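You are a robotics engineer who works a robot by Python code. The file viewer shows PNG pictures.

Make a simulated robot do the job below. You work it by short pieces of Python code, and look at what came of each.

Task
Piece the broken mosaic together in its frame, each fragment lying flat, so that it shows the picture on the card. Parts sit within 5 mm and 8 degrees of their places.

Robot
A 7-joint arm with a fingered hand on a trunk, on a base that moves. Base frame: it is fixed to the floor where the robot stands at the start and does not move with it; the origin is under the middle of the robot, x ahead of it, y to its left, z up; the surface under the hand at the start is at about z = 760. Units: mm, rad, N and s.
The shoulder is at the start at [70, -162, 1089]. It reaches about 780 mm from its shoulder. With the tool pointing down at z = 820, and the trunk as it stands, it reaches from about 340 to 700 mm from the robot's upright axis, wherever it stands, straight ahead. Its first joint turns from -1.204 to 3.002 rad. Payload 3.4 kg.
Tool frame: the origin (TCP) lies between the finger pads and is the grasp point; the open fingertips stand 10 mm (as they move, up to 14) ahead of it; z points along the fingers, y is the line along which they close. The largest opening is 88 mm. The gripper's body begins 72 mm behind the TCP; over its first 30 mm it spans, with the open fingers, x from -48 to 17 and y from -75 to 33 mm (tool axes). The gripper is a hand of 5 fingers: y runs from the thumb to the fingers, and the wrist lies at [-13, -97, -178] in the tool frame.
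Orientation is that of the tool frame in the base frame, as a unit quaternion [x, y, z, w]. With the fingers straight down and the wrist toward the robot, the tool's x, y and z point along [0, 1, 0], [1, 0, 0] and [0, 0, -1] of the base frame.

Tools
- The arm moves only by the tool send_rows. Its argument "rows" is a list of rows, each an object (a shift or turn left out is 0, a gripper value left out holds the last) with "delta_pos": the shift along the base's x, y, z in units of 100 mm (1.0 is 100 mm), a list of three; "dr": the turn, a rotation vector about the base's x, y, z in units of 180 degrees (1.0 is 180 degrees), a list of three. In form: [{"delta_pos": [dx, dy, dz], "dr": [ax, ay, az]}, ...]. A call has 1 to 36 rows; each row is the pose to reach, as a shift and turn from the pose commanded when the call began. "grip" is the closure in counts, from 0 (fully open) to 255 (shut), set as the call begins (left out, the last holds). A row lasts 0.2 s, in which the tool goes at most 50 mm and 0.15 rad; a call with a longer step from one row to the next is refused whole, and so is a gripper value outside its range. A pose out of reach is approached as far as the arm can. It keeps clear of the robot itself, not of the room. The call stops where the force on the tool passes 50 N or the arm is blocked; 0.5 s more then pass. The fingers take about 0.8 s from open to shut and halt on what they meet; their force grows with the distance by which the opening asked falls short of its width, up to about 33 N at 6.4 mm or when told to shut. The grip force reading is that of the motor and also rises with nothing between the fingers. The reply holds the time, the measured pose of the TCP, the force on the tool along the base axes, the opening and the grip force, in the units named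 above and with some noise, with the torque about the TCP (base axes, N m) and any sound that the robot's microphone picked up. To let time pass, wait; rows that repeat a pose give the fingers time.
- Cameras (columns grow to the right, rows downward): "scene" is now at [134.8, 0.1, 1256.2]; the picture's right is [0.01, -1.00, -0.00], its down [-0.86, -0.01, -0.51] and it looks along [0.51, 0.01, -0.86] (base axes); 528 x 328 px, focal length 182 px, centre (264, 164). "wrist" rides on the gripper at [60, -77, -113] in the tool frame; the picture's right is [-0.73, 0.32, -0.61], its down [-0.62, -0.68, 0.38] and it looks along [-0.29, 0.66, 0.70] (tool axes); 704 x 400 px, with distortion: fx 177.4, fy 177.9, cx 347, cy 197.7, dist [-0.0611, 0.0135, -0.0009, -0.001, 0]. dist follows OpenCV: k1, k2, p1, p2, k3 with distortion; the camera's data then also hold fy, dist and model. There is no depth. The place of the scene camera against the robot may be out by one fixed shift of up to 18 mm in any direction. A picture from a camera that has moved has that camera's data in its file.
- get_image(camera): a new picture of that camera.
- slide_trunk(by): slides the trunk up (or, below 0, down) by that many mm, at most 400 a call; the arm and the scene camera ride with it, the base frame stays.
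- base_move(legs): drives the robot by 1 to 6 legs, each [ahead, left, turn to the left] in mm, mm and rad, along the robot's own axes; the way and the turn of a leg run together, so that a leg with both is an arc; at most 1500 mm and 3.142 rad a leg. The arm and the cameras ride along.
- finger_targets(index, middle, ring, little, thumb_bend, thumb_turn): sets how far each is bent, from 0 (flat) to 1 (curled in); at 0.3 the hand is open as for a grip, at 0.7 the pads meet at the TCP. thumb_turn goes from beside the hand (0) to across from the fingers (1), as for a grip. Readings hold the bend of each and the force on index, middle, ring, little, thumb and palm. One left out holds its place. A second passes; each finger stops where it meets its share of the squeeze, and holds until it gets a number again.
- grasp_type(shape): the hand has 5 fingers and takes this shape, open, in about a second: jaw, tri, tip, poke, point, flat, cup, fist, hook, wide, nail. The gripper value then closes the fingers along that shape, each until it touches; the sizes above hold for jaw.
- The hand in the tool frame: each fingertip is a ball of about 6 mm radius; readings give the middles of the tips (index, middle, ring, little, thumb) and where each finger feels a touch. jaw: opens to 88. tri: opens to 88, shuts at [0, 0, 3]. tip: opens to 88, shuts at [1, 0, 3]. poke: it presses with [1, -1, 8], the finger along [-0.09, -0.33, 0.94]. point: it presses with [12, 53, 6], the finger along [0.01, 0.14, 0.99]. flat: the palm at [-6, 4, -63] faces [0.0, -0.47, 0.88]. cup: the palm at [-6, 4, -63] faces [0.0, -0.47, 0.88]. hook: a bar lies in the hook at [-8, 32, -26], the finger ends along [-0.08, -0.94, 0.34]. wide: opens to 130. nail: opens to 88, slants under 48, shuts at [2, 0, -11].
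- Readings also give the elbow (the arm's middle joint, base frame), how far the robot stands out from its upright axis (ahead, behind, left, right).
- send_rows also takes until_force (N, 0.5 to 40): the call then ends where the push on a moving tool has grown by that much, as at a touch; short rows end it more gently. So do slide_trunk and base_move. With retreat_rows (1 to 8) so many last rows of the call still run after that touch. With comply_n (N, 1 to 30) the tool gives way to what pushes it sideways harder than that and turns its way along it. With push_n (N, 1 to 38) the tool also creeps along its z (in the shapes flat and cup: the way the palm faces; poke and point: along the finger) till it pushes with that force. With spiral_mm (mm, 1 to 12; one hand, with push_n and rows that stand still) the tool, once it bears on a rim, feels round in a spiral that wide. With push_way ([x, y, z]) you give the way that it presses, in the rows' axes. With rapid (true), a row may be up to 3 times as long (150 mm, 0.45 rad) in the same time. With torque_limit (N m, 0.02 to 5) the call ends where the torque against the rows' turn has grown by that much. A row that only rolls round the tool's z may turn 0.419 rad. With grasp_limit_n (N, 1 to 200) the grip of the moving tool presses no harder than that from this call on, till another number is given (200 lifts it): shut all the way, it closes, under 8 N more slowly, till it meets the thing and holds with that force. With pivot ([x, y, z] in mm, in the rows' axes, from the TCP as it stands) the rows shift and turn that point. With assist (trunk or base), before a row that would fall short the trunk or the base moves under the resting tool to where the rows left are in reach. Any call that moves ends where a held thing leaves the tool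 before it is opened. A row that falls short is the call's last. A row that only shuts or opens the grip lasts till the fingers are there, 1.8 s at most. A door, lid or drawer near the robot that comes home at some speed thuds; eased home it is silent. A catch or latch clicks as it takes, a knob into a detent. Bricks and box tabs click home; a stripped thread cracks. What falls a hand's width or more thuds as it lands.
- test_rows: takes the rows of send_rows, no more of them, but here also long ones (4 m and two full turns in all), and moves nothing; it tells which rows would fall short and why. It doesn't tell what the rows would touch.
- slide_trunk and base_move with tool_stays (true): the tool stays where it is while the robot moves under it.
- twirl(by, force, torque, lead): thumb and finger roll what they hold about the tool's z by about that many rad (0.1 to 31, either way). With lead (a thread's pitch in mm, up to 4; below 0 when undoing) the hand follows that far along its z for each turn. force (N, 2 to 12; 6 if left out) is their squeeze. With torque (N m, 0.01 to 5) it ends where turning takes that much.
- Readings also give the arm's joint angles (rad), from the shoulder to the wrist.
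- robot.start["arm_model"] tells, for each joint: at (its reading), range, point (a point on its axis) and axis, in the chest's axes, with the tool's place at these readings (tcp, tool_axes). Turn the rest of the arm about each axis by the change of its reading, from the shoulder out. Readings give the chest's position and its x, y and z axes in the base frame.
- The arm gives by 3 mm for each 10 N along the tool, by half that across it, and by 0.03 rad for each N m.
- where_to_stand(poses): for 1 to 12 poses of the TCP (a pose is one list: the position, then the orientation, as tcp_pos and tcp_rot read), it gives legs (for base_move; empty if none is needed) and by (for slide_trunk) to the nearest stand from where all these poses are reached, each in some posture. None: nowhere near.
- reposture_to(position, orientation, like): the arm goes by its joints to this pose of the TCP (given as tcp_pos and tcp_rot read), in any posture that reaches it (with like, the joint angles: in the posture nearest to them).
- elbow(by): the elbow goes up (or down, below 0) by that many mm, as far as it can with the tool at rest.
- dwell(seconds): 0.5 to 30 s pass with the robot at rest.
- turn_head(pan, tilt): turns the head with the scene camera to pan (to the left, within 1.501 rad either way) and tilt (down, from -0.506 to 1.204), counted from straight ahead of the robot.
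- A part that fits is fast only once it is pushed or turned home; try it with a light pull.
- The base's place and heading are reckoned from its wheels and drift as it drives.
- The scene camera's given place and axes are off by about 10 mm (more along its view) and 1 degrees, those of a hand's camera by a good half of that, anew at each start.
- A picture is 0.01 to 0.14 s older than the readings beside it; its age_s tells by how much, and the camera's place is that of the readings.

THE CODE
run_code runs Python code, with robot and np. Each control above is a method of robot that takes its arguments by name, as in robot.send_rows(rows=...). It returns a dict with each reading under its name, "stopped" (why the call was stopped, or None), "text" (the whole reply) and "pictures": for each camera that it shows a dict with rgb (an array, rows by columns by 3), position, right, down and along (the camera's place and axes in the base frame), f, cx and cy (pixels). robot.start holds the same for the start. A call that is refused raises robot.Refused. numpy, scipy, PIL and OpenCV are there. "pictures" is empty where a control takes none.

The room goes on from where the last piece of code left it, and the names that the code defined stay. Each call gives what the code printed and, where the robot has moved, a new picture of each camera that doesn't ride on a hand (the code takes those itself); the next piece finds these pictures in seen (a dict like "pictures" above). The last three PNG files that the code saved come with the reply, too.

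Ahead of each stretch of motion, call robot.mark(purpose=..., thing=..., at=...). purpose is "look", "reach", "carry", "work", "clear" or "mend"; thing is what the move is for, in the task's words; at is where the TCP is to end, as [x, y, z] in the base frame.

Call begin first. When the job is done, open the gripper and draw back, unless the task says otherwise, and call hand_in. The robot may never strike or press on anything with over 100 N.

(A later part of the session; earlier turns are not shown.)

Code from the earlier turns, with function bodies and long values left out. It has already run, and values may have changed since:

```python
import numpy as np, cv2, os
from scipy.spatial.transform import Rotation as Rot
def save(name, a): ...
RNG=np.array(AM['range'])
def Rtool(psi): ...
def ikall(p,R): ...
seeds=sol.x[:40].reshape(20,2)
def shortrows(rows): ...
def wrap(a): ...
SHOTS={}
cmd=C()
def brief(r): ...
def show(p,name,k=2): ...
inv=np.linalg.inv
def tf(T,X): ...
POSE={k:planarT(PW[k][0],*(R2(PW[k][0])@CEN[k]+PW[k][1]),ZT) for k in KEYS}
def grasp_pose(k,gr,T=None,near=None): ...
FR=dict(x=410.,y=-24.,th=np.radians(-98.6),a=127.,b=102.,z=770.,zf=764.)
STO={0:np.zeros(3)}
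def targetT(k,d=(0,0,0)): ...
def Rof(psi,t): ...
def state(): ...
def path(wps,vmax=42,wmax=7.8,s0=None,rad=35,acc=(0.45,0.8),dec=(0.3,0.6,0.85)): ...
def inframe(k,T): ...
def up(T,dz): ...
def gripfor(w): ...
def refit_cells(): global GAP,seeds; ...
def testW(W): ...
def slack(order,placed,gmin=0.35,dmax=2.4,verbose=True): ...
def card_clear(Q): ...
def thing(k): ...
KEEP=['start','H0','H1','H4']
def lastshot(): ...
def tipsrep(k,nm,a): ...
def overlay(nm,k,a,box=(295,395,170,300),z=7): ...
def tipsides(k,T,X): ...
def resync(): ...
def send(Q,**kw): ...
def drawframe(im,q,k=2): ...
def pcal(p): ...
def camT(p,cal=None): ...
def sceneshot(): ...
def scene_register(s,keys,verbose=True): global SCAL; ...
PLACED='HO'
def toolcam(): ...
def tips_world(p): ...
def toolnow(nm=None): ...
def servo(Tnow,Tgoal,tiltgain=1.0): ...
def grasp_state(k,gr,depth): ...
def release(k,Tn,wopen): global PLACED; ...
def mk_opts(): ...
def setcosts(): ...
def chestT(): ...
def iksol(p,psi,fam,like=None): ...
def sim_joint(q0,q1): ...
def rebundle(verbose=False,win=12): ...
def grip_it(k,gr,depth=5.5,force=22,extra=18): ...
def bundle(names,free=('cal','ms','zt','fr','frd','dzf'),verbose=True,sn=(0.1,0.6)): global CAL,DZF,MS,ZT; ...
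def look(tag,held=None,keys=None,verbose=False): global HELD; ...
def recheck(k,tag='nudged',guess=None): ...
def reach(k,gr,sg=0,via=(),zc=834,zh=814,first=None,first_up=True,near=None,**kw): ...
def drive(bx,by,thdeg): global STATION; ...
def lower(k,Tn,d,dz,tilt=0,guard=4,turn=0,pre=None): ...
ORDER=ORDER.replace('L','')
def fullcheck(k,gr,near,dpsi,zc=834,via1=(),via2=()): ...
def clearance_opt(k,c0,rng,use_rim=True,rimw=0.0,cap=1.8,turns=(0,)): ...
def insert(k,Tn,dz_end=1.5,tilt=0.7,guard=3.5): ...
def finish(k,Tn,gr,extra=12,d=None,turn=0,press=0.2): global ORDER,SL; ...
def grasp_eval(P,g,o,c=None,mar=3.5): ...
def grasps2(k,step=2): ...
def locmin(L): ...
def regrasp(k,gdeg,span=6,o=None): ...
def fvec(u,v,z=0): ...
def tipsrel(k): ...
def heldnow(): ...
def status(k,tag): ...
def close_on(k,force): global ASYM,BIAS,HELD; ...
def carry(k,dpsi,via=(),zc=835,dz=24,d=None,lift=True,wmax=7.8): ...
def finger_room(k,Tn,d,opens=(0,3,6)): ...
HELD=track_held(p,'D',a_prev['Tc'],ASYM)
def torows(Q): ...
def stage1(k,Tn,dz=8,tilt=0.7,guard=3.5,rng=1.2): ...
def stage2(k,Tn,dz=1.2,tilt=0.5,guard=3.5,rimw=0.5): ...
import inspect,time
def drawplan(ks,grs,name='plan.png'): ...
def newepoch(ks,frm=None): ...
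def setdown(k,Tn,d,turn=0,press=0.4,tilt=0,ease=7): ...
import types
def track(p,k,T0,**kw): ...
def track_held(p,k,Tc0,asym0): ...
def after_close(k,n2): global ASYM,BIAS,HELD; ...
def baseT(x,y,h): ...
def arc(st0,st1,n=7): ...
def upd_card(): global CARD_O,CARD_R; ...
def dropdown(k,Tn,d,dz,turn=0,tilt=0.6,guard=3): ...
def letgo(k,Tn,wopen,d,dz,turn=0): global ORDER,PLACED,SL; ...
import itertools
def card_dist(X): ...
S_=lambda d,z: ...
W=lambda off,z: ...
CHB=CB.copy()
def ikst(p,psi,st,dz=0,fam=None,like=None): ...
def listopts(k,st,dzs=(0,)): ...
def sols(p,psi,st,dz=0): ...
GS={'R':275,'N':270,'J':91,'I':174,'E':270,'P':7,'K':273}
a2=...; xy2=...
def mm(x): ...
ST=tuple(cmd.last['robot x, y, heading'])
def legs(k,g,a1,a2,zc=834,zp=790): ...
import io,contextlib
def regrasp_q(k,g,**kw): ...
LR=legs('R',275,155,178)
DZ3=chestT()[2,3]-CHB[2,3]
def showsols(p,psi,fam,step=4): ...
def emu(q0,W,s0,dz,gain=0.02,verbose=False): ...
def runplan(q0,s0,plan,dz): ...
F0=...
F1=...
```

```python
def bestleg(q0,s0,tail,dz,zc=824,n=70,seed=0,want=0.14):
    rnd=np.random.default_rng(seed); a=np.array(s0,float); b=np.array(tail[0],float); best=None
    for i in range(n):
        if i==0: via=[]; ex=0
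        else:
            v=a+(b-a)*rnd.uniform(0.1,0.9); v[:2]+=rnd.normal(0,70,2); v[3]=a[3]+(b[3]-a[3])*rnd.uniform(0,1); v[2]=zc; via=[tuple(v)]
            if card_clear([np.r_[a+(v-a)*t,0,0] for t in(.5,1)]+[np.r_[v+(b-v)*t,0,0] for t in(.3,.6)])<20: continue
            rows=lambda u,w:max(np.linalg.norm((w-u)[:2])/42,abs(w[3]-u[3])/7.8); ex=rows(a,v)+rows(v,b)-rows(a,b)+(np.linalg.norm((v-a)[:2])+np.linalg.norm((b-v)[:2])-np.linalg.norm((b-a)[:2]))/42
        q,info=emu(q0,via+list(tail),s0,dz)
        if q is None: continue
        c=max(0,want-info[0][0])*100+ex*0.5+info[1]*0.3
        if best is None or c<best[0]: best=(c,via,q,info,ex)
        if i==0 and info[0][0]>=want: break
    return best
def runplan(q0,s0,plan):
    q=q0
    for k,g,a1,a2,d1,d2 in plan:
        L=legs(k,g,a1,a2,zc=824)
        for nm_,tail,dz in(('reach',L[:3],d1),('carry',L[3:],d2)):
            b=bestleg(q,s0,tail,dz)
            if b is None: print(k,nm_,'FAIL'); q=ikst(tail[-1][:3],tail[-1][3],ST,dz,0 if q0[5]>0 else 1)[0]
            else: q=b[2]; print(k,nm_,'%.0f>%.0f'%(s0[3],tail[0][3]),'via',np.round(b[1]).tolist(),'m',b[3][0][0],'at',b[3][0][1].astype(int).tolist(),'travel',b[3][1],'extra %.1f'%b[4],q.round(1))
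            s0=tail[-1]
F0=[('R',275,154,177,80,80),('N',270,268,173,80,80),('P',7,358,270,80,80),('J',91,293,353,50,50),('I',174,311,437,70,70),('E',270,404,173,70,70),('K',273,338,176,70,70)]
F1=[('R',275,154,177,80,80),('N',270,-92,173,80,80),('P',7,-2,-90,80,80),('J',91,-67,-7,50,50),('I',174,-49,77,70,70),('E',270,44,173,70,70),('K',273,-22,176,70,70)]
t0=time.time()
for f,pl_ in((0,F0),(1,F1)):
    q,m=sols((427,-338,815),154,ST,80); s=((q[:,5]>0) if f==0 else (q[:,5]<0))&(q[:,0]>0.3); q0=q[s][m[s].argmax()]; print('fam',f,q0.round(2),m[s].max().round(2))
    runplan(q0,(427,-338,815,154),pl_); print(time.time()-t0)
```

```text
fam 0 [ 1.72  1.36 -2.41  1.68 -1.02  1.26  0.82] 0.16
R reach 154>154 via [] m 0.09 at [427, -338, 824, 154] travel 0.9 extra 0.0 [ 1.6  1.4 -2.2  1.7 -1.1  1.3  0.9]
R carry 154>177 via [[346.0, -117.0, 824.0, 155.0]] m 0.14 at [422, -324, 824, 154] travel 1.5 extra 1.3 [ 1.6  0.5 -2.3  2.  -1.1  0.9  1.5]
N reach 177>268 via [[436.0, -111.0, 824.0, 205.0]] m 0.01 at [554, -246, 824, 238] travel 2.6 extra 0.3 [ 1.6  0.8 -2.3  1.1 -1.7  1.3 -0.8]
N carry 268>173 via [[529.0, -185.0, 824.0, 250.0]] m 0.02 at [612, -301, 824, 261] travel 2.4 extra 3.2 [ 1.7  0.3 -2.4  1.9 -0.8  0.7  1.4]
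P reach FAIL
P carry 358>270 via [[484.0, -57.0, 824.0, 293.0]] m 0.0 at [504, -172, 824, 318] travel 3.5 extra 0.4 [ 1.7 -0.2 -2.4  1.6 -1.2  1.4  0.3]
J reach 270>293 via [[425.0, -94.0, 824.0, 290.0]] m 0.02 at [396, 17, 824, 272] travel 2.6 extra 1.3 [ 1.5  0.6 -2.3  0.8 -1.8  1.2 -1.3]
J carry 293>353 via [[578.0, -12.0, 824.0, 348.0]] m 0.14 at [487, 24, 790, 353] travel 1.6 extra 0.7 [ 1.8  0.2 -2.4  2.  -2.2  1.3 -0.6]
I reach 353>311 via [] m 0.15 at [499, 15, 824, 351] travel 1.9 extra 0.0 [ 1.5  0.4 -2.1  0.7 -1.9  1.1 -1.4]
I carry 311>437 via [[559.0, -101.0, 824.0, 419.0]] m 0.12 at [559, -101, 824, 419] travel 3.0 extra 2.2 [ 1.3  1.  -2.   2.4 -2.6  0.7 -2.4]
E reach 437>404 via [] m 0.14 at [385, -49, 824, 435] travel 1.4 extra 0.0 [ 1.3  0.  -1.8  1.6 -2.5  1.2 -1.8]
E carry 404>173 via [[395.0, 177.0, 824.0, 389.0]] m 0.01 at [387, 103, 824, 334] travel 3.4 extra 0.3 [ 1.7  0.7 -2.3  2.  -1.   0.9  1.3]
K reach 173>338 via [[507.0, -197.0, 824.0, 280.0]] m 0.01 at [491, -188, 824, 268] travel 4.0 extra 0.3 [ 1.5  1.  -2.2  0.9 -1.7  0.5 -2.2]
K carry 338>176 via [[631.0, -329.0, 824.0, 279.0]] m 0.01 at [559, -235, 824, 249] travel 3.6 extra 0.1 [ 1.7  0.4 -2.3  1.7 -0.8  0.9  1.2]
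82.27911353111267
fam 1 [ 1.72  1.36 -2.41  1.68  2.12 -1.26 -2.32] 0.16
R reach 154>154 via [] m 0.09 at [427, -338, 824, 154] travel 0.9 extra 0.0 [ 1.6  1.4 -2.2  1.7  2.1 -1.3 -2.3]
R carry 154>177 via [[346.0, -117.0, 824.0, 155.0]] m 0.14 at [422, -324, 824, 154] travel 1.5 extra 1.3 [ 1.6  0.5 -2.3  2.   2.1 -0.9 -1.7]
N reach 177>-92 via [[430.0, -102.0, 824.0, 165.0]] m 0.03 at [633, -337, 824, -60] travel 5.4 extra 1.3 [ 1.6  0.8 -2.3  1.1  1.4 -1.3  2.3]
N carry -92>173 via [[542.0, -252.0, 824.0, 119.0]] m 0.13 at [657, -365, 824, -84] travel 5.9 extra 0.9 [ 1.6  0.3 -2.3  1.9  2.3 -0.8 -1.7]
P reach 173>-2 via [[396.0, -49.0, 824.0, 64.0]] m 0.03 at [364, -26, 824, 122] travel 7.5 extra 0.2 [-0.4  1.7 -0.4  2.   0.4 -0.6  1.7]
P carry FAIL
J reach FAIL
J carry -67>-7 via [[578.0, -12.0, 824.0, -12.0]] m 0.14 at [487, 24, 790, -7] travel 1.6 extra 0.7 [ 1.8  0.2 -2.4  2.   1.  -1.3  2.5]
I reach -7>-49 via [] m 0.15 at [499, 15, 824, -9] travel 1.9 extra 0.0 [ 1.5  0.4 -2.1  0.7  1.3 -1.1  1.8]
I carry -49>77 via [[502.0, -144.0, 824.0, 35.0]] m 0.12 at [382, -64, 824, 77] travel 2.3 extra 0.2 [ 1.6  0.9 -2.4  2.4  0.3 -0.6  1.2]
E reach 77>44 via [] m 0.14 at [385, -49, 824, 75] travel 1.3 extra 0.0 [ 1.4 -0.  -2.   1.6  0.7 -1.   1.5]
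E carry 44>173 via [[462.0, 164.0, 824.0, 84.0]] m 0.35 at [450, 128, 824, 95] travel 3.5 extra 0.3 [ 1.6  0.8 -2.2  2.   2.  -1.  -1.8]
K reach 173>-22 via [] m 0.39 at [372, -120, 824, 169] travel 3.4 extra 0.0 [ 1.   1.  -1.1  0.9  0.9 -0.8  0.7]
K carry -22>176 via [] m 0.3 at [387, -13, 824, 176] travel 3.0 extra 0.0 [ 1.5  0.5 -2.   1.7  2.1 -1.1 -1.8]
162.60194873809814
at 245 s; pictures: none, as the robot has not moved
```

```python
q0=np.array(cmd.last['joint angles'])
for z in (815,830,850):
  for p_ in ((427,-338),(440,-350)):
    q,m=sols((*p_,z),154,ST,DZ3)
    for f in (1,0):
        s=((q[:,5]>0) if f==0 else (q[:,5]<0))&(q[:,0]>0.3)
        if not s.any(): continue
        q1=q[s][m[s].argmax()]; o=sim_joint(q0,q1); print(z,p_,f,q1.round(2),'m%.2f'%m[s].max(),'lowest %.0f card %.0f'%(o[:,3].min(),o[:,4].min()))
        if z==830 and p_[0]==427: print(o[:,:4].round().astype(int).tolist())
```

```text
815 (427, -338) 1 [ 1.72  1.36 -2.41  1.69  2.12 -1.26 -2.32] m0.16 lowest 715 card 312
815 (427, -338) 0 [ 1.72  1.36 -2.41  1.69 -1.02  1.26  0.82] m0.16 lowest 775 card 313
815 (440, -350) 1 [ 1.72  1.34 -2.41  1.6   2.16 -1.29 -2.38] m0.13 lowest 712 card 314
815 (440, -350) 0 [ 1.72  1.34 -2.41  1.6  -0.99  1.29  0.76] m0.13 lowest 772 card 314
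830 (427, -338) 1 [ 1.67  1.41 -2.28  1.72  2.08 -1.33 -2.27] m0.08 lowest 733 card 317
[[411, -464, 869, 860], [468, -472, 869, 847], [514, -500, 877, 845], [538, -538, 879, 841], [539, -569, 865, 823], [525, -578, 835, 791], [505, -558, 800, 756], [485, -513, 773, 733], [466, -453, 767, 735], [447, -392, 786, 765], [427, -341, 830, 821]]
830 (427, -338) 0 [ 1.67  1.41 -2.28  1.72 -1.06  1.33  0.87] m0.08 lowest 792 card 317
[[411, -464, 869, 860], [392, -489, 884, 873], [369, -499, 883, 873], [349, -494, 871, 862], [336, -478, 853, 841], [332, -452, 834, 820], [337, -423, 819, 803], [350, -393, 809, 793], [370, -368, 808, 792], [396, -350, 814, 801], [427, -341, 830, 821]]
830 (440, -350) 1 [ 1.69  1.39 -2.31  1.64  2.11 -1.36 -2.34] m0.06 lowest 729 card 318
830 (440, -350) 0 [ 1.69  1.39 -2.31  1.64 -1.03  1.36  0.8 ] m0.06 lowest 788 card 318
850 (427, -338) 1 [ 1.89  1.43 -2.44  1.75  2.09 -1.37 -2.25] m0.04 lowest 739 card 322
850 (427, -338) 0 [ 1.89  1.43 -2.44  1.75 -1.05  1.37  0.89] m0.04 lowest 801 card 322
850 (440, -350) 1 [ 1.89  1.4  -2.46  1.67  2.12 -1.39 -2.31] m0.02 lowest 735 card 323
850 (440, -350) 0 [ 1.89  1.4  -2.46  1.67 -1.02  1.39  0.83] m0.02 lowest 797 card 323
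at 245 s; pictures: none, as the robot has not moved
```

```python
for k,p_,psi in (('N',(661,-370),-92),('J',(740,-287),-67),('I',(758,-174),-49),('K',(749,-414),-22),('P',(536,-359),70),('R',(427,-338),154)):
  for z in (830,870,910):
    q,m=sols((*p_,z),psi,ST,DZ3); s=(q[:,5]<0)&(q[:,0]>0.3)&(m>0.03)
    if not s.any(): print(k,z,'none'); continue
    res=[(sim_joint(q0,q1),q1,m1) for q1,m1 in zip(q[s],m[s])]; o,q1,m1=max(res,key=lambda r:min(r[0][:,3].min(),815)+100*min(r[2],0.2))
    a_,b_=o[0,:3],o[-1,:3]; e=(b_-a_)/np.linalg.norm(b_-a_); dev=np.linalg.norm(o[:,:3]-a_-np.clip((o[:,:3]-a_)@e,0,np.linalg.norm(b_-a_))[:,None]*e,axis=1).max()
    print(k,z,q1.round(2),'m%.2f'%m1,'lowest %.0f card %.0f dev %.0f'%(o[:,3].min(),o[:,4].min(),dev))
```

```text
N 830 [ 1.55  0.86 -2.24  1.11  1.34 -1.37  2.32] m0.05 lowest 679 card 166 dev 177
N 870 [ 1.73  0.86 -2.39  1.19  1.43 -1.38  2.32] m0.03 lowest 688 card 173 dev 178
N 910 none
J 830 [ 1.24  0.65 -1.52  0.77  0.83 -1.38  1.8 ] m0.03 lowest 705 card 64 dev 210
J 870 [ 1.47  0.69 -1.91  0.89  1.11 -1.36  1.88] m0.06 lowest 700 card 64 dev 205
J 910 [ 1.64  0.7  -2.11  0.96  1.26 -1.35  1.89] m0.06 lowest 701 card 67 dev 205
I 830 [ 0.95  0.14 -0.02  0.7  -0.48 -1.36  1.14] m0.05 lowest 774 card -24 dev 257
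I 870 [ 1.34  0.51 -1.56  0.83  0.83 -1.38  1.66] m0.04 lowest 697 card -4 dev 221
I 910 [ 1.52  0.54 -1.82  0.91  1.04 -1.37  1.71] m0.04 lowest 697 card 16 dev 220
K 830 [ 0.77  0.89 -0.54  0.86  0.66 -0.94  0.57] m0.47 lowest 815 card 210 dev 167
K 870 [ 1.16  1.09 -1.35  0.96  1.04 -0.84  0.81] m0.57 lowest 818 card 213 dev 150
K 910 [ 1.43  1.14 -1.66  1.03  1.15 -0.86  0.84] m0.56 lowest 826 card 217 dev 150
P 830 [ 0.45  1.54 -1.    1.53  2.33 -0.74 -1.4 ] m0.54 lowest 799 card 253 dev 184
P 870 [ 0.97  1.61 -1.43  1.6   2.28 -0.8  -1.3 ] m0.59 lowest 832 card 262 dev 193
P 910 [ 0.9   1.66 -1.25  1.66  2.24 -0.89 -1.21] m0.53 lowest 852 card 271 dev 191
R 830 [ 1.39  1.44 -1.95  1.72  2.03 -1.38 -2.25] m0.03 lowest 745 card 317 dev 175
R 870 none
R 910 none
at 245 s; pictures: none, as the robot has not moved
```

```python
for p_,psi in (((700,-390,860),-30),((680,-380,860),-40),((661,-370,860),-30),((661,-370,860),-15),((661,-370,850),0),((680,-390,850),-50)):
    q,m=sols(p_,psi,ST,DZ3); s=(q[:,5]<0)&(q[:,0]>0.3)&(m>0.1); res=[(sim_joint(q0,q1),q1,m1) for q1,m1 in zip(q[s],m[s])]
    o,q1,m1=max(res,key=lambda r:min(r[0][:,3].min(),820)+100*min(r[2],0.3)); print(p_,psi,q1.round(2),'m%.2f'%m1,'lowest %.0f card %.0f'%(o[:,3].min(),o[:,4].min()), emu(q1,[(661,-370,820,-92),(661,-370,776,-92)],(*p_,psi),80)[1])
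qN=ikst((661,-370,820),-92,ST,80,1)[0]
runplan(qN,(661,-370,820,-92),[('N',270,-92,173,80,80),('R',275,154,177,80,80),('I',174,-49,77,80,80),('E',270,44,173,80,80)])
for dz in (-90,-50):
    qE=ikst((364,-114,824),173,ST,dz,1)[0]; print('dz',dz)
    runplan(qE,(364,-114,824,173),[('J',91,-67,-7,dz,dz),('K',273,-22,176,dz,dz),('P',79,69,-18,dz,dz)])
```

```text
(700, -390, 860) -30 [ 1.02  1.2  -1.26  1.34  0.8  -1.03  1.24] m0.38 lowest 821 card 197 ((0.0, array([ 678., -379.,  838.,  -65.])), np.float64(1.5))
(680, -380, 860) -40 [ 0.98  1.2  -1.23  1.45  0.73 -1.21  1.47] m0.20 lowest 818 card 185 ((0.01, array([ 672., -376.,  843.,  -62.])), np.float64(1.4))
(661, -370, 860) -30 [ 0.93  1.29 -1.22  1.59  0.73 -1.12  1.4 ] m0.29 lowest 826 card 198 ((0.01, array([ 661., -370.,  842.,  -57.])), np.float64(1.5))
(661, -370, 860) -15 [ 1.14  1.35 -1.51  1.58  0.83 -0.86  1.19] m0.55 lowest 824 card 220 ((0.02, array([ 661., -370.,  834.,  -65.])), np.float64(1.6))
(661, -370, 850) 0 [ 1.14  1.37 -1.56  1.52  1.   -0.64  0.83] m0.77 lowest 821 card 242 ((0.0, array([ 661., -370.,  824.,  -80.])), np.float64(1.9))
(680, -390, 850) -50 [ 0.99  1.16 -1.23  1.38  0.71 -1.29  1.6 ] m0.12 lowest 807 card 184 ((0.0, array([ 675., -385.,  842.,  -61.])), np.float64(1.3))
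N reach -92>-92 via [] m 0.13 at [661, -370, 824, -92] travel 0.4 extra 0.0 [ 1.6  0.8 -2.4  1.1  1.5 -1.3  2.3]
N carry -92>173 via [[542.0, -252.0, 824.0, 119.0]] m 0.13 at [657, -365, 824, -84] travel 5.9 extra 0.9 [ 1.6  0.3 -2.3  1.9  2.3 -0.8 -1.7]
R reach 173>154 via [] m 0.09 at [423, -324, 824, 155] travel 2.1 extra 0.0 [ 1.6  1.4 -2.2  1.7  2.1 -1.3 -2.3]
R carry 154>177 via [[346.0, -117.0, 824.0, 155.0]] m 0.14 at [422, -324, 824, 154] travel 1.5 extra 1.3 [ 1.6  0.5 -2.3  2.   2.1 -0.9 -1.7]
I reach 177>-49 via [] m 0.2 at [735, -168, 824, -37] travel 5.1 extra 0.0 [ 1.3  0.4 -1.8  0.7  1.  -1.2  1.7]
I carry -49>77 via [[502.0, -144.0, 824.0, 35.0]] m 0.14 at [382, -64, 813, 77] travel 2.3 extra 0.2 [ 1.6  0.9 -2.4  2.4  0.2 -0.6  1.2]
E reach 77>44 via [] m 0.16 at [385, -49, 824, 75] travel 1.3 extra 0.0 [ 1.4 -0.  -2.   1.5  0.7 -1.   1.5]
E carry 44>173 via [[504.0, 127.0, 824.0, 87.0]] m 0.27 at [498, 136, 824, 83] travel 3.6 extra 1.2 [ 1.5  0.8 -2.2  2.   2.  -1.  -1.8]
dz -90
J reach 173>-67 via [[500.0, -85.0, 824.0, 23.0]] m 0.02 at [446, -96, 824, 82] travel 5.0 extra 0.9 [ 1.9  0.6 -2.4  1.   1.5 -1.4  1.8]
J carry -67>-7 via [[774.0, -301.0, 824.0, -59.0]] m 0.07 at [756, -294, 824, -64] travel 1.9 extra 3.0 [ 2.2  0.2 -2.3  2.1  1.3 -1.2  2.3]
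K reach -7>-22 via [[692.0, -165.0, 824.0, -21.0]] m 0.12 at [638, -116, 824, -17] travel 1.9 extra 1.1 [ 1.9  1.1 -2.2  1.1  1.4 -0.9  0.8]
K carry -22>176 via [[683.0, -277.0, 824.0, 32.0]] m 0.23 at [568, -174, 824, 88] travel 3.0 extra 0.2 [ 2.   0.5 -2.2  1.9  2.6 -1.2 -1.8]
P reach 176>69 via [[468.0, -302.0, 824.0, 71.0]] m 0.14 at [514, -340, 824, 70] travel 3.9 extra 2.0 [ 2.   1.7 -1.9  1.7  2.  -1.2 -0.9]
P carry 69>-19 via [[499.0, -82.0, 824.0, 21.0]] m 0.01 at [505, -125, 824, 29] travel 5.5 extra 1.0 [ 2.3 -0.  -2.2  2.2  1.6 -1.3  2.7]
dz -50
J reach 173>-67 via [[534.0, -183.0, 824.0, 78.0]] m 0.07 at [747, -290, 824, -67] travel 4.3 extra 0.0 [ 1.8  0.7 -2.3  0.9  1.4 -1.3  1.8]
J carry -67>-7 via [[618.0, -58.0, 824.0, -30.0]] m 0.08 at [739, -277, 824, -65] travel 1.4 extra 0.6 [ 2.2  0.1 -2.4  2.1  1.2 -1.1  2.5]
K reach -7>-22 via [[623.0, -24.0, 824.0, -11.0]] m 0.11 at [569, -5, 824, -9] travel 2.1 extra 2.1 [ 1.7  1.1 -2.   1.1  1.3 -0.9  0.8]
K carry -22>176 via [[683.0, -277.0, 824.0, 32.0]] m 0.23 at [535, -145, 824, 104] travel 3.1 extra 0.2 [ 1.9  0.5 -2.2  1.9  2.5 -1.1 -1.8]
P reach 176>69 via [[337.0, -268.0, 824.0, 103.0]] m 0.07 at [340, -255, 824, 107] travel 3.9 extra 3.2 [ 2.   1.7 -2.1  1.7  2.  -1.1 -1. ]
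P carry 69>-19 via [[485.0, -58.0, 824.0, 4.0]] m 0.01 at [499, -144, 824, 23] travel 6.5 extra 0.4 [ 2.2 -0.1 -2.2  2.2  1.5 -1.3  2.8]
at 245 s; pictures: none, as the robot has not moved
```

```python
ORDER='NRIEJKP'; SL=slack(ORDER,PLACED); cand=[]
for p_,psi in itertools.product(((690,-385,850),(670,-375,850),(690,-385,865),(675,-378,838)),(-25,-35,-45)):
    q,m=sols(p_,psi,ST,DZ3); s=(q[:,5]<0)&(q[:,0]>0.8)&(m>0.12)
    for q1,m1 in zip(q[s],m[s]):
        o=sim_joint(q0,q1)
        if o[:,3].min()>805:
            qq,info=emu(q1,[(661,-370,814,-92),(661,-370,776,-92)],(*p_,psi),80)
            if qq is not None: cand.append((info[0][0],round(o[:,3].min()),p_,psi,q1,o))
cand.sort(key=lambda c:-(c[0]*300+min(c[1],818)))
for c in cand[:8]: print(c[:4],c[4].round(2))
print(cand[0][5].round().astype(int).tolist())
```

```text
N(-0.1,-1.2)c1.9 R(-0.5,-1.2)c0.7 I(-0.2,-0.1)c1.1 E(-0.0,-0.0)c1.4 J(-0.2,0.0)c0.8 K(0.3,-0.0)c1.1 P(-0.0,-0.0)c1.1 viol 0.00
(0.01, 823, (690, -385, 850), -25) [ 0.85  1.22 -1.09  1.4   0.77 -1.    1.16]
(0.01, 817, (690, -385, 850), -25) [ 0.97  1.23 -1.25  1.4   0.8  -0.97  1.21]
(0.01, 817, (690, -385, 850), -45) [ 0.82  1.11 -0.96  1.35  0.63 -1.29  1.43]
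(0.0, 820, (690, -385, 850), -35) [ 0.83  1.17 -1.02  1.39  0.69 -1.15  1.31]
(0.0, 822, (670, -375, 850), -25) [ 0.85  1.27 -1.13  1.52  0.74 -1.03  1.27]
(0.0, 819, (670, -375, 850), -35) [ 0.82  1.22 -1.06  1.51  0.68 -1.18  1.41]
(0.0, 822, (690, -385, 865), -25) [ 1.14  1.26 -1.44  1.42  0.84 -0.96  1.23]
(0.0, 829, (690, -385, 865), -25) [ 1.    1.25 -1.25  1.42  0.82 -1.    1.19]
[[411, -464, 869, 860, 433], [462, -470, 859, 839, 407], [511, -481, 857, 832, 381], [553, -496, 859, 835, 369], [587, -510, 861, 842, 367], [613, -519, 859, 847, 366], [634, -518, 853, 841, 368], [651, -505, 845, 829, 351], [666, -478, 839, 823, 301], [680, -438, 839, 825, 251], [690, -388, 850, 841, 201]]
at 245 s; pictures: none, as the robot has not moved
```

```python
cand=[]
for p_,psi in itertools.product(((690,-385,880),(670,-375,880),(690,-385,900),(670,-375,860),(670,-375,900)),(-15,-25,-35)):
    q,m=sols(p_,psi,ST,DZ3); s=(q[:,5]<0)&(q[:,0]>1.1)&(m>0.12)
    for q1,m1 in zip(q[s],m[s]):
        o=sim_joint(q0,q1)
        if o[:,3].min()>803:
            qq,info=emu(q1,[(661,-370,825,(psi-92*2)/3),(661,-370,814,-92),(661,-370,776,-92)],(*p_,psi),80)
            if qq is not None: cand.append((info[0][0],round(o[:,3].min()),p_,psi,q1,o))
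cand.sort(key=lambda c:-(c[0]*300+min(c[1],818)))
for c in cand[:8]: print(c[:4],c[4].round(2))
print(cand[0][5].round().astype(int).tolist())
```

```text
(0.06, 805, (690, -385, 900), -15) [ 1.82  1.28 -2.23  1.46  1.07 -0.75  1.11]
(0.01, 819, (690, -385, 900), -15) [ 1.69  1.31 -2.05  1.46  1.04 -0.8   1.07]
(0.0, 822, (690, -385, 880), -15) [ 1.43  1.31 -1.79  1.44  0.99 -0.8   1.07]
(0.0, 833, (690, -385, 880), -15) [ 1.27  1.31 -1.58  1.44  0.96 -0.84  1.03]
(0.0, 841, (690, -385, 880), -15) [ 1.11  1.31 -1.37  1.44  0.94 -0.88  0.99]
(0.0, 823, (690, -385, 880), -25) [ 1.33  1.28 -1.65  1.45  0.89 -0.95  1.25]
(0.0, 833, (690, -385, 880), -25) [ 1.18  1.28 -1.45  1.45  0.87 -0.99  1.21]
(0.0, 823, (690, -385, 880), -35) [ 1.24  1.24 -1.51  1.44  0.83 -1.11  1.4 ]
[[411, -464, 869, 860, 433], [450, -485, 871, 852, 426], [483, -506, 871, 848, 416], [510, -523, 865, 844, 413], [535, -530, 852, 836, 404], [560, -524, 836, 826, 391], [587, -505, 823, 811, 372], [617, -475, 819, 805, 349], [646, -441, 830, 817, 303], [671, -410, 857, 845, 257], [690, -388, 900, 891, 226]]
at 245 s; pictures: none, as the robot has not moved
```

```python
gr=regrasp('N',270); xy,a=grasp_pose('N',gr,near=-92)
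robot.mark(purpose='reach',thing=thing('N'),at=[float(xy[0]),float(xy[1]),777.])
quat=Rot.from_matrix(Rof(-25,np.zeros(2))).as_quat()
r=robot.reposture_to(position=[690.,-385.,865.],orientation=[float(v) for v in quat],like=[1.14,1.26,-1.44,1.42,0.84,-0.96,1.23])
cmd.last=r; cmd.psi=-25; resync(); brief(r)
nm,o=look('Nway'); KEEP.append(nm); upd_card(); print(FR,{k:POSE[k][:2,3].round() for k in ORDER}); show(SHOTS[nm],'a.png')
```

```text
N g271 an1.0 o0 ve20 w46 slope -0.03 K
t249.5 stop: None tcp [ 689.8 -385.   864.5] yaw -25.00 tilt [ 0.22 -0.13] | cmd [ 689.8 -385.   864.5] -25.0 | F [-0.1, -0.1, 0.1] w 56.5 gf 0.0 q [ 1.07  1.26 -1.36  1.43  0.82 -0.98  1.23]
    Nway_87 seen JKIN  edges 0 corr [-0.53  0.49 -0.25] sd [0.42 0.46 0.37] 
{'x': np.float64(410.00087095124053), 'y': np.float64(-20.158110695192587), 'th': np.float64(-1.7152295971649274), 'a': np.float64(125.78431960773085), 'b': np.float64(100.91564158217034), 'z': np.float64(776.5613973713206), 'zf': 770.0} {'N': array([ 661., -372.]), 'R': array([ 428., -338.]), 'I': array([ 759., -174.]), 'E': array([440., 218.]), 'J': array([ 746., -289.]), 'K': array([ 750., -414.]), 'P': array([ 536., -360.])}
at 250 s; pictures: scene, a.png
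```

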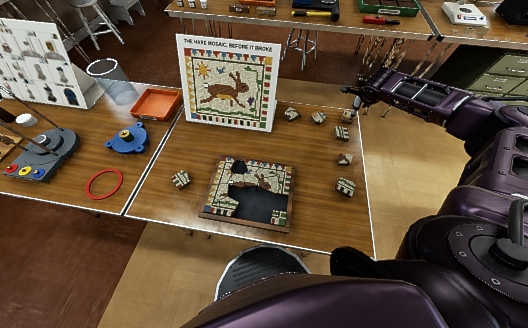

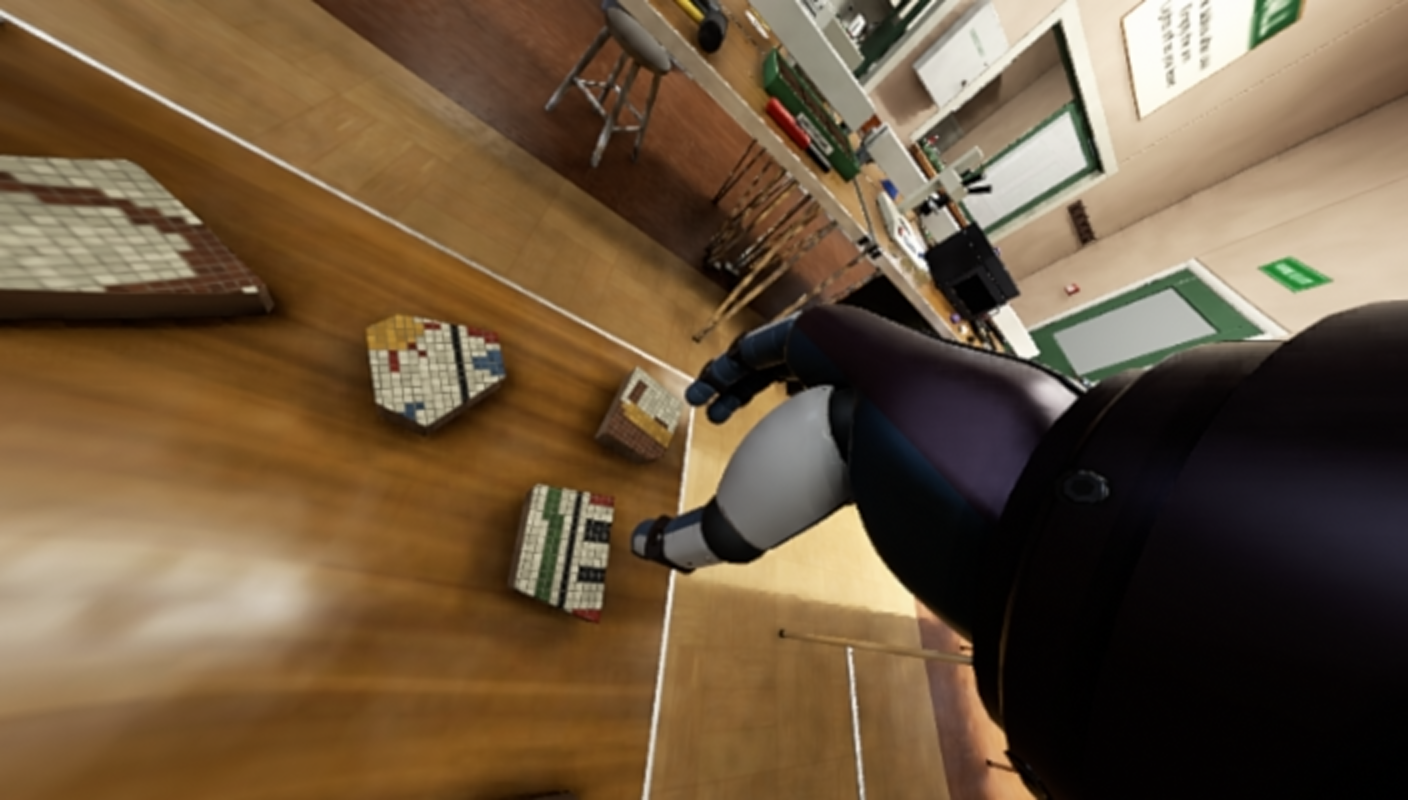

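```python
refit_cells(); gr=regrasp('N',270); xy,a=grasp_pose('N',gr,near=-92); xy2,a2=grasp_pose('N',gr,targetT('N'),173); print(xy,a,xy2,a2)
W1=[(*xy,822,a+25),(*xy,812,a),(*xy,776,a)]
print(testW(W1))
for via in ([],[(542,-252,824,119)],[(620,-330,824,20)],[(580,-290,824,60)]):
    print(via,testW(W1+[(*xy,820,a)]+via+[(*xy2,824,a2),(*xy2,788,a2)]))
```

```text
Traceback (most recent call last):
  File "code175", line 1, in <module>
    refit_cells(); gr=regrasp('N',270); xy,a=grasp_pose('N',gr,near=-92); xy2,a2=grasp_pose('N',gr,targetT('N'),173); print(xy,a,xy2,a2)
    ~~~~~~~~~~~^^
  File "code35", line 37, in refit_cells
    sol=least_squares(f,np.r_[seeds.ravel(),0.5,0.5],loss='cauchy',f_scale=1.5); new=sol.x[:40].reshape(20,2)
  File "code35", line 36, in f
    return np.r_[o,0.01*(x[:40]-s0.ravel())]
                         ~~~~~~^~~~~~~~~~~
ValueError: operands could not be broadcast together with shapes (40,) (6,)
at 250 s; pictures: none, as the robot has not moved
```

```python
import dis,builtins
def gl(code):
    s={i.argval for i in dis.get_instructions(code) if i.opname=='LOAD_GLOBAL'}
    for c_ in code.co_consts:
        if isinstance(c_,types.CodeType): s|=gl(c_)
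    return s
seen_=set(); todo=['look','status','refit_cells','carry','reach','grip_it','regrasp','finish','insert','stage1','stage2','letgo','dropdown','slack','recheck','drive','sceneshot','scene_register','ikall','pick_clear','overlay','rebundle','card_clear','finger_room']; used={}
while todo:
    n_=todo.pop()
    if n_ in seen_: continue
    seen_.add(n_)
    for g_ in gl(globals()[n_].__code__):
        v_=globals().get(g_)
        if isinstance(v_,types.FunctionType) and v_.__globals__ is globals(): todo.append(g_)
        elif g_ in globals() and not isinstance(v_,types.ModuleType): used.setdefault(g_,[]).append(n_)
print({g_:(getattr(globals()[g_],'shape',type(globals()[g_]).__name__),u[0]) for g_,u in sorted(used.items())})
```

```text
{'ASYM': ((), 'look'), 'AX': ((7, 3), 'ikall'), 'BEV': ('float', 'gaps'), 'BIAS': ((4, 4), 'status'), 'CAL': ((6,), 'toolcam'), 'CARD_O': ((3,), 'card_clear'), 'CARD_R': ((3, 3), 'card_clear'), 'CELL': ('dict', 'overlay'), 'CEN': ('dict', 'targetT'), 'CREAM': ((3101,), 'piece_edges'), 'D4': ((400,), 'ikall'), 'DZF': ((), 'finger_room'), 'EDG': ('dict', 'bundle'), 'EP': ('dict', 'refit_cells'), 'EPOCH': ('dict', 'bundle'), 'EPTS': ('dict', 'refit_cells'), 'EST': ('dict', 'bundle'), 'FR': ('dict', 'frameT'), 'G0': ('float', 'outline'), 'GAP': ((2,), 'refit_cells'), 'GOFF': ((3,), 'grasp_state'), 'HELD': ('dict', 'look'), 'HP': ((13, 3), 'card_clear'), 'HR': ((13,), 'card_clear'), 'KEEP': ('list', 'rebundle'), 'KEYS': ('str', 'outline'), 'LOG': ('list', 'brief'), 'MID': ((7,), 'ikall'), 'MR': ('int', 'refuv'), 'MS': ((), 'targetT'), 'NAMES': ('dict', 'thing'), 'NS': ('list', 'look'), 'NU': ('int', 'tileidx'), 'NV': ('int', 'tileidx'), 'OBS': ('dict', 'bundle'), 'ORDER': ('str', 'letgo'), 'PH': ((90,), 'ikall'), 'PLACED': ('str', 'finger_room'),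 'POSE': ('dict', 'Mrel'), 'PT': ((7, 3), 'ikall'), 'Q0': ((7,), 'ikall'), 'RD': ((3, 3), 'Rtool'), 'RNG': ((7, 2), 'ikall'), 'RS': ((896, 1096, 3), 'align'), 'Rot': ('type', 'Rof'), 'SCAL': ((6,), 'scene_register'), 'SH': ((3,), 'ikall'), 'SHN': ('dict', 'camW'), 'SHOTS': ('dict', 'finger_room'), 'SHSD': ('dict', 'bundle'), 'SIDES': ('list', 'bundle'), 'SL': ('dict', 'stage2'), 'SR': ('int', 'align'), 'STATION': ('int', 'drive'), 'STN': ('dict', 'camW'), 'STO': ('dict', 'camW'), 'TR0': ((3, 3), 'ikall'), 'TTC': ((4, 4), 'toolcam'), 'TU': ('float', 'tileidx'), 'TV': ('float', 'tileidx'), 'WHERE': ('dict', 'bundle'), 'WR0': ((3,), 'ikall'), 'WT': ((3,), 'ikall'), 'ZT': ((), 'finger_room'), '_bl': ('dict', 'refblur'), 'cmd': ('C', 'drive'), 'g1': ('function', 'piece_edges'), 'i4': ((), 'ikall'), 'inv': ('_ArrayFunctionDispatcher', 'finger_room'), 'least_squares': ('function', 'scene_register'), 'linprog': ('function', 'slack'), 'q4s': ((400,), 'ikall'), 'robot': (<function Robot.__getattr__.<locals>.call at 0x7f715217fec0>, 'grab'), 's0': ((6,), 'refit_cells'), 'sc': ('float', 'card_clear'), 'seeds': ((20, 2), 'outline')}
at 250 s; pictures: none, as the robot has not moved
```

```python
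SEED0=seeds.copy(); exec(inspect.getsource(refit_cells).replace('s0.ravel()','SEED0.ravel()'))
refit_cells(); SL=slack(ORDER,PLACED); gr=regrasp('N',270); xy,a=grasp_pose('N',gr,near=-92); xy2,a2=grasp_pose('N',gr,targetT('N'),173); print(xy,a,xy2,a2)
W1=[(*xy,822,a+25),(*xy,812,a),(*xy,776,a)]
print(testW(W1))
for via in ([],[(542,-252,824,119)],[(620,-330,824,20)],[(580,-290,824,60)]):
    print(via,testW(W1+[(*xy,820,a)]+via+[(*xy2,824,a2),(*xy2,788,a2)]))
```

```text
inset inner/border [0.33 0.39] pts {'B': 108, 'J': 37, 'F': 30, 'A': 231, 'S': 59, 'H': 26, 'T': 102, 'D': 227, 'O': 67, 'L': 164, 'G': 100, 'P': 131, 'K': 35, 'I': 22, 'E': 247, 'Q': 80, 'C': 133, 'N': 87, 'R': 12, 'M': 19} max shift 0.5
N(-0.1,-1.2)c1.9 R(-0.5,-1.2)c0.7 I(-0.2,-0.1)c1.1 E(-0.0,-0.1)c1.4 J(-0.2,0.0)c0.8 K(0.3,-0.0)c1.1 P(-0.0,-0.0)c1.1 viol 0.00
N g271 an1.0 o0 ve21 w46 slope -0.03 K
[ 662.25 -370.06] -91.94796988469943 [335.04  -6.26] 172.7245831865253
(True, '')
[] (True, '')
[(542, -252, 824, 119)] (True, '')
[(620, -330, 824, 20)] (True, '')
[(580, -290, 824, 60)] (True, '')
at 250 s; pictures: scene
```

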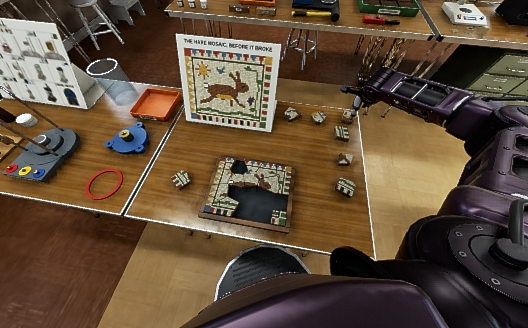

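```python
off=(toolnow()[:3,3]-cmd.p)*0.7
Q=path([(*(xy-off[:2]),822,a+25),(*(xy-off[:2]),812,a)],rad=20); s,t=shortrows(torows(Q)); assert not s,t
send(Q,grip=gripfor(gr['w']+18)); nm,o=look('Nhov'); KEEP.append(nm); assert 'N' in o
refit_cells(); gr=regrasp('N',270)
n2=grip_it('N',gr,depth=4.8,force=22)
save('a.png',overlay(n2,'N',HELD,box=(270,410,160,300),z=7))
```

```text
t252.2 stop: None tcp [ 662.6 -369.   813.1] yaw -91.72 tilt [0.12 0.46] | cmd [ 661.5 -369.3  812. ] -91.95 | F [0.1, 0.4, 1.0] w 64.9 gf 0.0 q [ 1.42  0.87 -2.03  1.08  1.23 -1.4   2.31]
    Nhov_88 seen JPKNR  edges 0 corr [-0.46 -0.69 -0.21] sd [0.34 0.37 0.3 ] 
inset inner/border [0.32 0.38] pts {'B': 108, 'J': 53, 'F': 30, 'A': 231, 'S': 59, 'H': 26, 'T': 102, 'D': 227, 'O': 67, 'L': 164, 'G': 100, 'P': 154, 'K': 64, 'I': 22, 'E': 247, 'Q': 80, 'C': 133, 'N': 105, 'R': 19, 'M': 19} max shift 0.2
N g271 an1.0 o0 ve21 w46 slope -0.03 K
descend by [ -0.8  -0.6 -36.7  -0.3   0.    0. ] finger clearance (45.0, 'K')
t253.6 stop: None tcp [ 661.4 -369.2  774.6] yaw -92.18 tilt [0.01 0.46] | cmd [ 660.7 -369.9  775.3] -92.27 | F [-0.1, 0.6, 1.1] w 64.9 gf 0.1 q [ 1.35  0.8  -2.09  0.96  1.28 -1.31  2.31]
t255.5 stop: None tcp [ 661.4 -369.3  774.7] yaw -92.18 tilt [0.01 0.46] | cmd [ 660.7 -369.9  775.3] -92.27 | F [0.0, 0.5, 0.5] w 35.2 gf 21.8 q [ 1.35  0.8  -2.09  0.96  1.28 -1.31  2.31]
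    Ngrip_89 seen JPKN rej R(0.88,f0.92) edges 0 corr [ 0.86  0.26 -0.32] sd [0.29 0.32 0.26] 
fingers [9.9, 11.5, 0.0, 0.0, 21.5, 0.0] in tool th 1.46 xyz [-0.04 -0.41 -2.33] tilt [ 0.  -0.5] side [3.3 2.8 2.9] depth [6.3 5.3 4.9] pushed [-1.11  0.58  1.  ] bias [-0.44  0.05  0.02 -0.05 -0.09 -0.12]
at 256 s; pictures: scene, a.png
```

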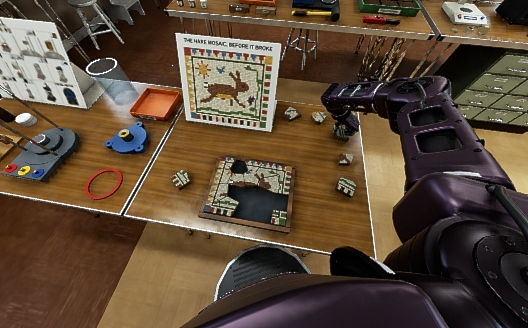

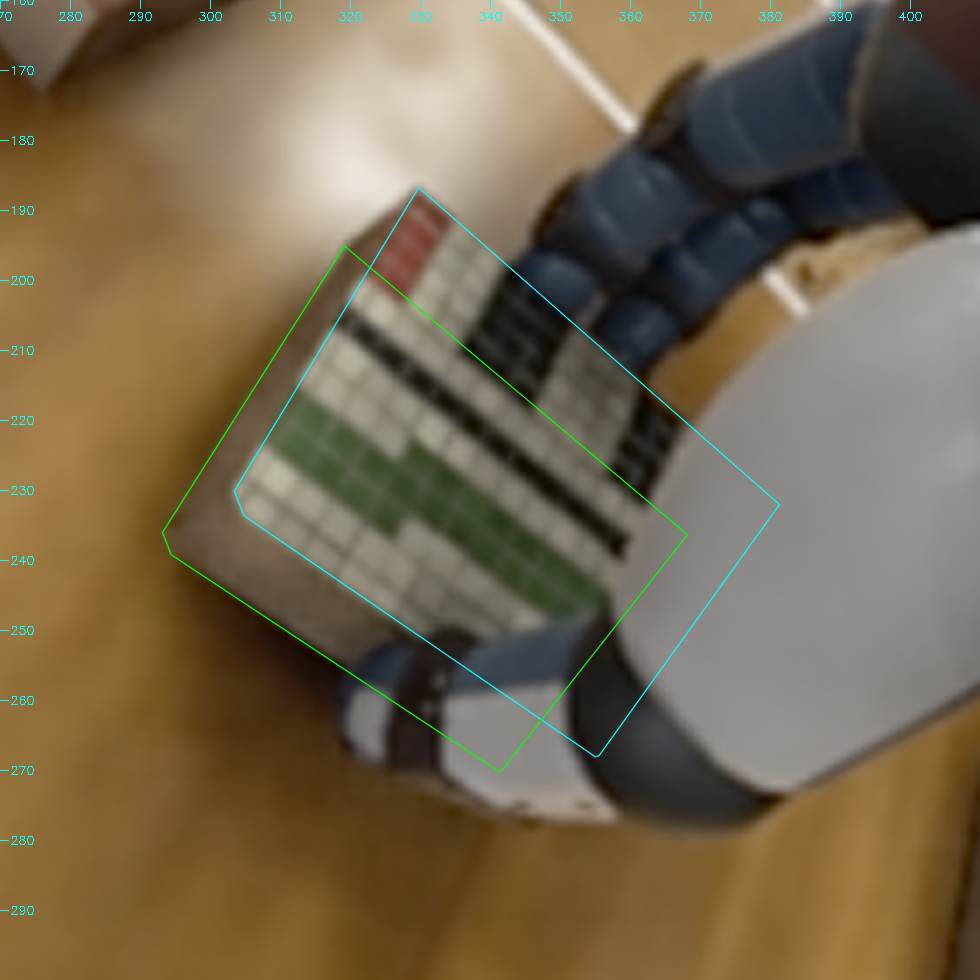

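```python
def carry2(k,dpsi,via=(),zc=826,dz=24,d=None,wmax=8.4,a0=0.04,a1=0.02):
    Tn=heldnow(); d=SL[k]['di'] if d is None else d
    g=servo(Tn,up(targetT(k,(*d,0)),0),0.0); g[3]=cmd.psi+dpsi+wrap(g[3]-cmd.psi-dpsi); g[4:]=0; D=g[3]-cmd.psi
    h=g.copy(); h[2]+=dz; t_=g.copy(); t_[2]=zc; t_[3]-=a1*D
    Q=path([(*cmd.p[:2],zc,cmd.psi+a0*D)]+list(via)+[t_,h],rad=30,wmax=wmax)
    if len(Q)>36: raise RuntimeError('too long %d'%len(Q))
    s,t=shortrows(torows(Q)); cc=card_clear(Q); ok=testW(list(Q[3::4,:4])+[h[:4],g[:4]]); print('rows',len(Q),'to',g.round(1),'card clearance %.0f'%cc,t,ok,'first rows',(Q[:4]-state())[:,:4].round().tolist())
    if s or cc<10 or not ok[0]: raise RuntimeError('path not ok')
    robot.mark(purpose='carry',thing=thing(k),at=[float(v) for v in g[:3]])
    send(Q); Tn=status(k,'over'); KEEP.append(lastshot()); upd_card(); return Tn
Tn=carry2('N',265,dz=26,d=(1.5,0.0))
print(FR); show(SHOTS[lastshot()],'a.png')
```

```text
rows 34 to [331.6  -5.5 787.3 173.1   0.    0. ] card clearance 146 every row is in reach (True, '') first rows [[0.0, 0.0, 18.0, 4.0], [-3.0, 3.0, 40.0, 10.0], [-11.0, 12.0, 49.0, 19.0], [-22.0, 24.0, 51.0, 27.0]]
t262.7 stop: None tcp [331.8  -4.7 814.6] yaw 173.03 tilt [-0.08  0.09] | cmd [331.6  -5.5 813.3] 173.07 | F [-0.7, -1.1, -0.9] w 33.5 gf 22.2 q [ 1.4   0.48 -1.99  1.89  1.96 -1.   -1.52]
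held ncc 0.98 moved [ 0.52 -0.42  0.77 -0.67  0.06 -0.38] tips side [3.6 4.5 3.1] depth [5.9 4.8 4.3]
    Nover_90 seen TDOLGQCM  edges 10 corr [-0.25  0.3  -0.78] sd [0.3  0.36 0.26] DIFFERS ['C [-0.6 -1.3 -0.8 -1.5]']
N d=(0.82, -1.41) turn 0.40 dz 26.41 tilt [-0.1  0.3] gaps(bottom) {'C': 1.27, 'rim_b': -0.15} in tool [-0.7 -0.5 -2. ]
{'x': np.float64(409.44296570961205), 'y': np.float64(-19.954443121256467), 'th': np.float64(-1.7150322467129653), 'a': np.float64(125.8044375813998), 'b': np.float64(100.94405526475438), 'z': np.float64(776.5599894725593), 'zf': 770.0}
at 263 s; pictures: scene, a.png
```

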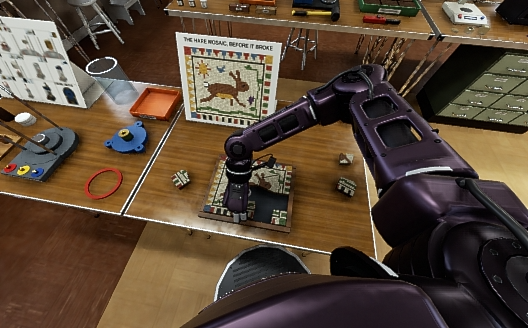

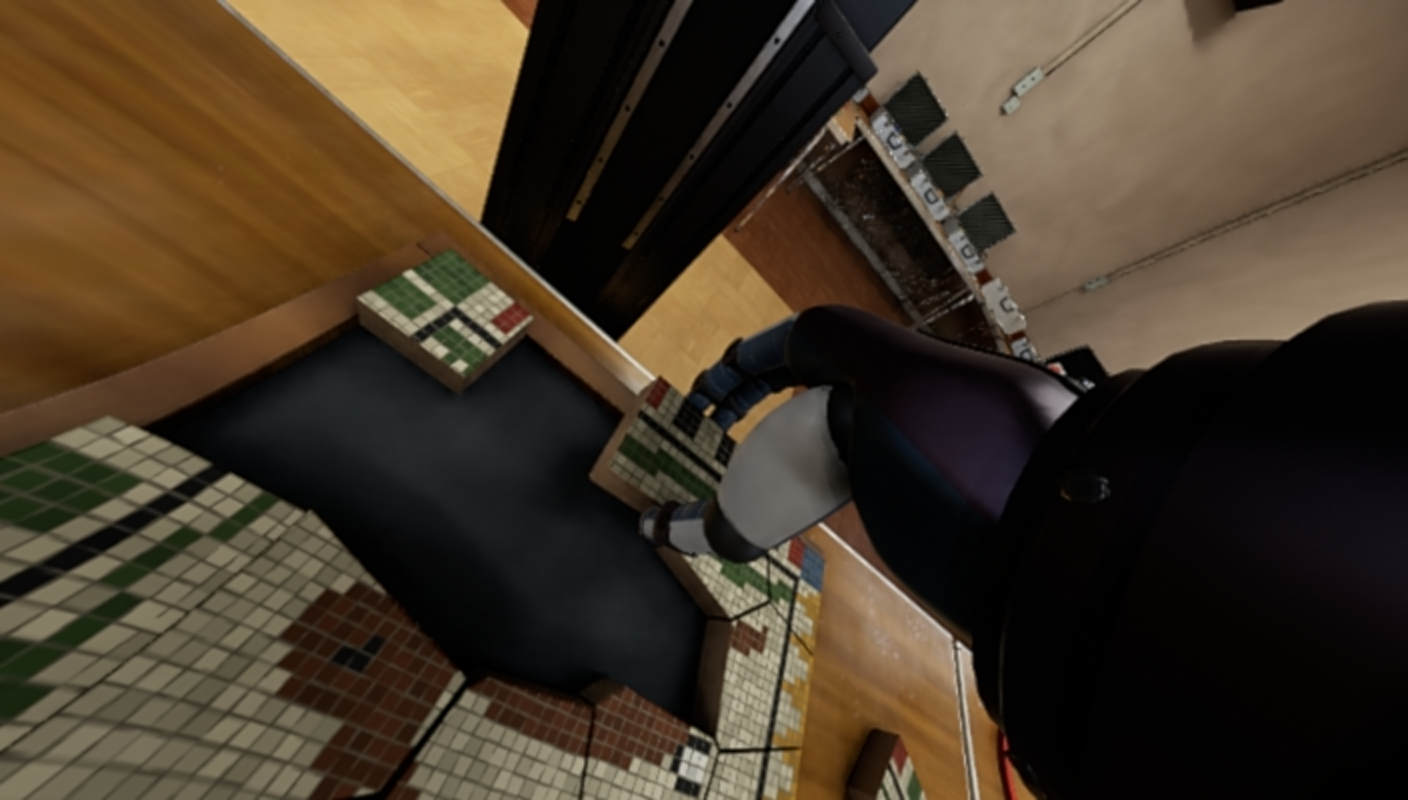

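```python
print(inframe('C',POSE['C']),inframe('M',POSE['M']),inframe('Q',POSE['Q']))
S_=lambda d,z:servo(Tn,up(targetT('N',(*d,0)),z),0.5)
Q=np.array([S_((1.7,-0.2),22),S_((1.7,0.0),15),S_((1.3,0.2),8),S_((1.0,0.2),4.5),S_((0.7,0.1),1.8)]); s,t=shortrows(torows(Q)); assert not s,t
send(Q,until_force=3.5); Tn=status('N','low')
```

```text
d=(0.25, -0.82) turn -0.48 dz 0.00 tilt [0. 0.] d=(-0.34, -1.73) turn -0.11 dz 0.00 tilt [0. 0.] d=(-0.64, -0.38) turn -0.42 dz 0.00 tilt [0. 0.]
t264.2 stop: None tcp [333.2  -6.2 790.3] yaw 172.70 tilt [0.42 0.22] | cmd [333.1  -5.5 788.7] 172.67 | F [0.1, -0.1, -1.3] w 33.5 gf 21.8 q [ 1.34  0.46 -2.    1.84  1.92 -0.98 -1.54]
held ncc 0.98 moved [-0.04 -0.08  0.07 -0.01  0.02  0.03] tips side [3.7 4.5 3. ] depth [6.  4.9 4.3]
    Nlow_91 seen TDOLGQCM  edges 9 corr [-0.29  0.49 -1.08] sd [0.26 0.31 0.23] 
N d=(1.01, 0.84) turn -0.10 dz 1.87 tilt [-0.1 -0.1] gaps(bottom) {'C': 0.85, 'rim_b': 2.42} in tool [-0.7 -0.6 -2.1]
at 264 s; pictures: scene
```

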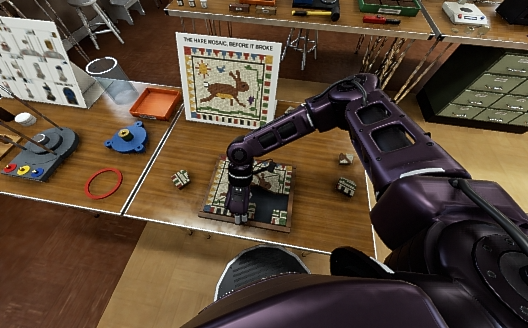

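```python
nm=finish('N',Tn,gr,extra=11,d=(-0.5,-1.1),turn=0,press=0.8)
print(tipsides('N',POSE['N'],tips_world(SHOTS[nm])))
```

```text
t264.9 stop: None tcp [332.6  -4.5 788.9] yaw 172.71 tilt [0.26 0.23] | cmd [331.4  -3.8 786. ] 172.77 | F [1.8, 0.0, 5.2] w 33.6 gf 21.6 q [ 1.34  0.46 -2.    1.83  1.92 -0.98 -1.54]
t267.1 stop: None tcp [332.2  -4.  789. ] yaw 172.70 tilt [0.42 0.22] | cmd [331.4  -3.8 786. ] 172.77 | F [-0.2, 0.1, -0.4] w 56.7 gf 0.0 q [ 1.34  0.46 -2.    1.83  1.92 -0.98 -1.53]
    Nfree_92 seen TDOGQCNM  edges 9 corr [-0.07 -0.45 -1.34] sd [0.24 0.28 0.21] DIFFERS ['T [ 0.2 -0.9  0.2 -0.9]', 'C [ 1.4 -1.3 -0.5 -1.1]']
N free fit d=(-0.41, -0.36) turn 0.31 dz -0.08 tilt [ 0.1 -0.2] | flat d=(-0.37, -0.31) turn 0.33 dz 0.00 tilt [0. 0.] gaps {'C': -0.21, 'rim_b': 1.09}
R(-0.4,-0.7)c0.8 I(0.6,-0.3)c0.8 E(0.2,-0.1)c1.0 J(-0.2,0.0)c0.8 K(-0.0,-0.0)c1.0 P(-0.0,-0.0)c0.9 viol 0.00
(array([15.87, 16.62,  8.84]), array([4.92, 5.78, 3.16]))
at 267 s; pictures: scene
```

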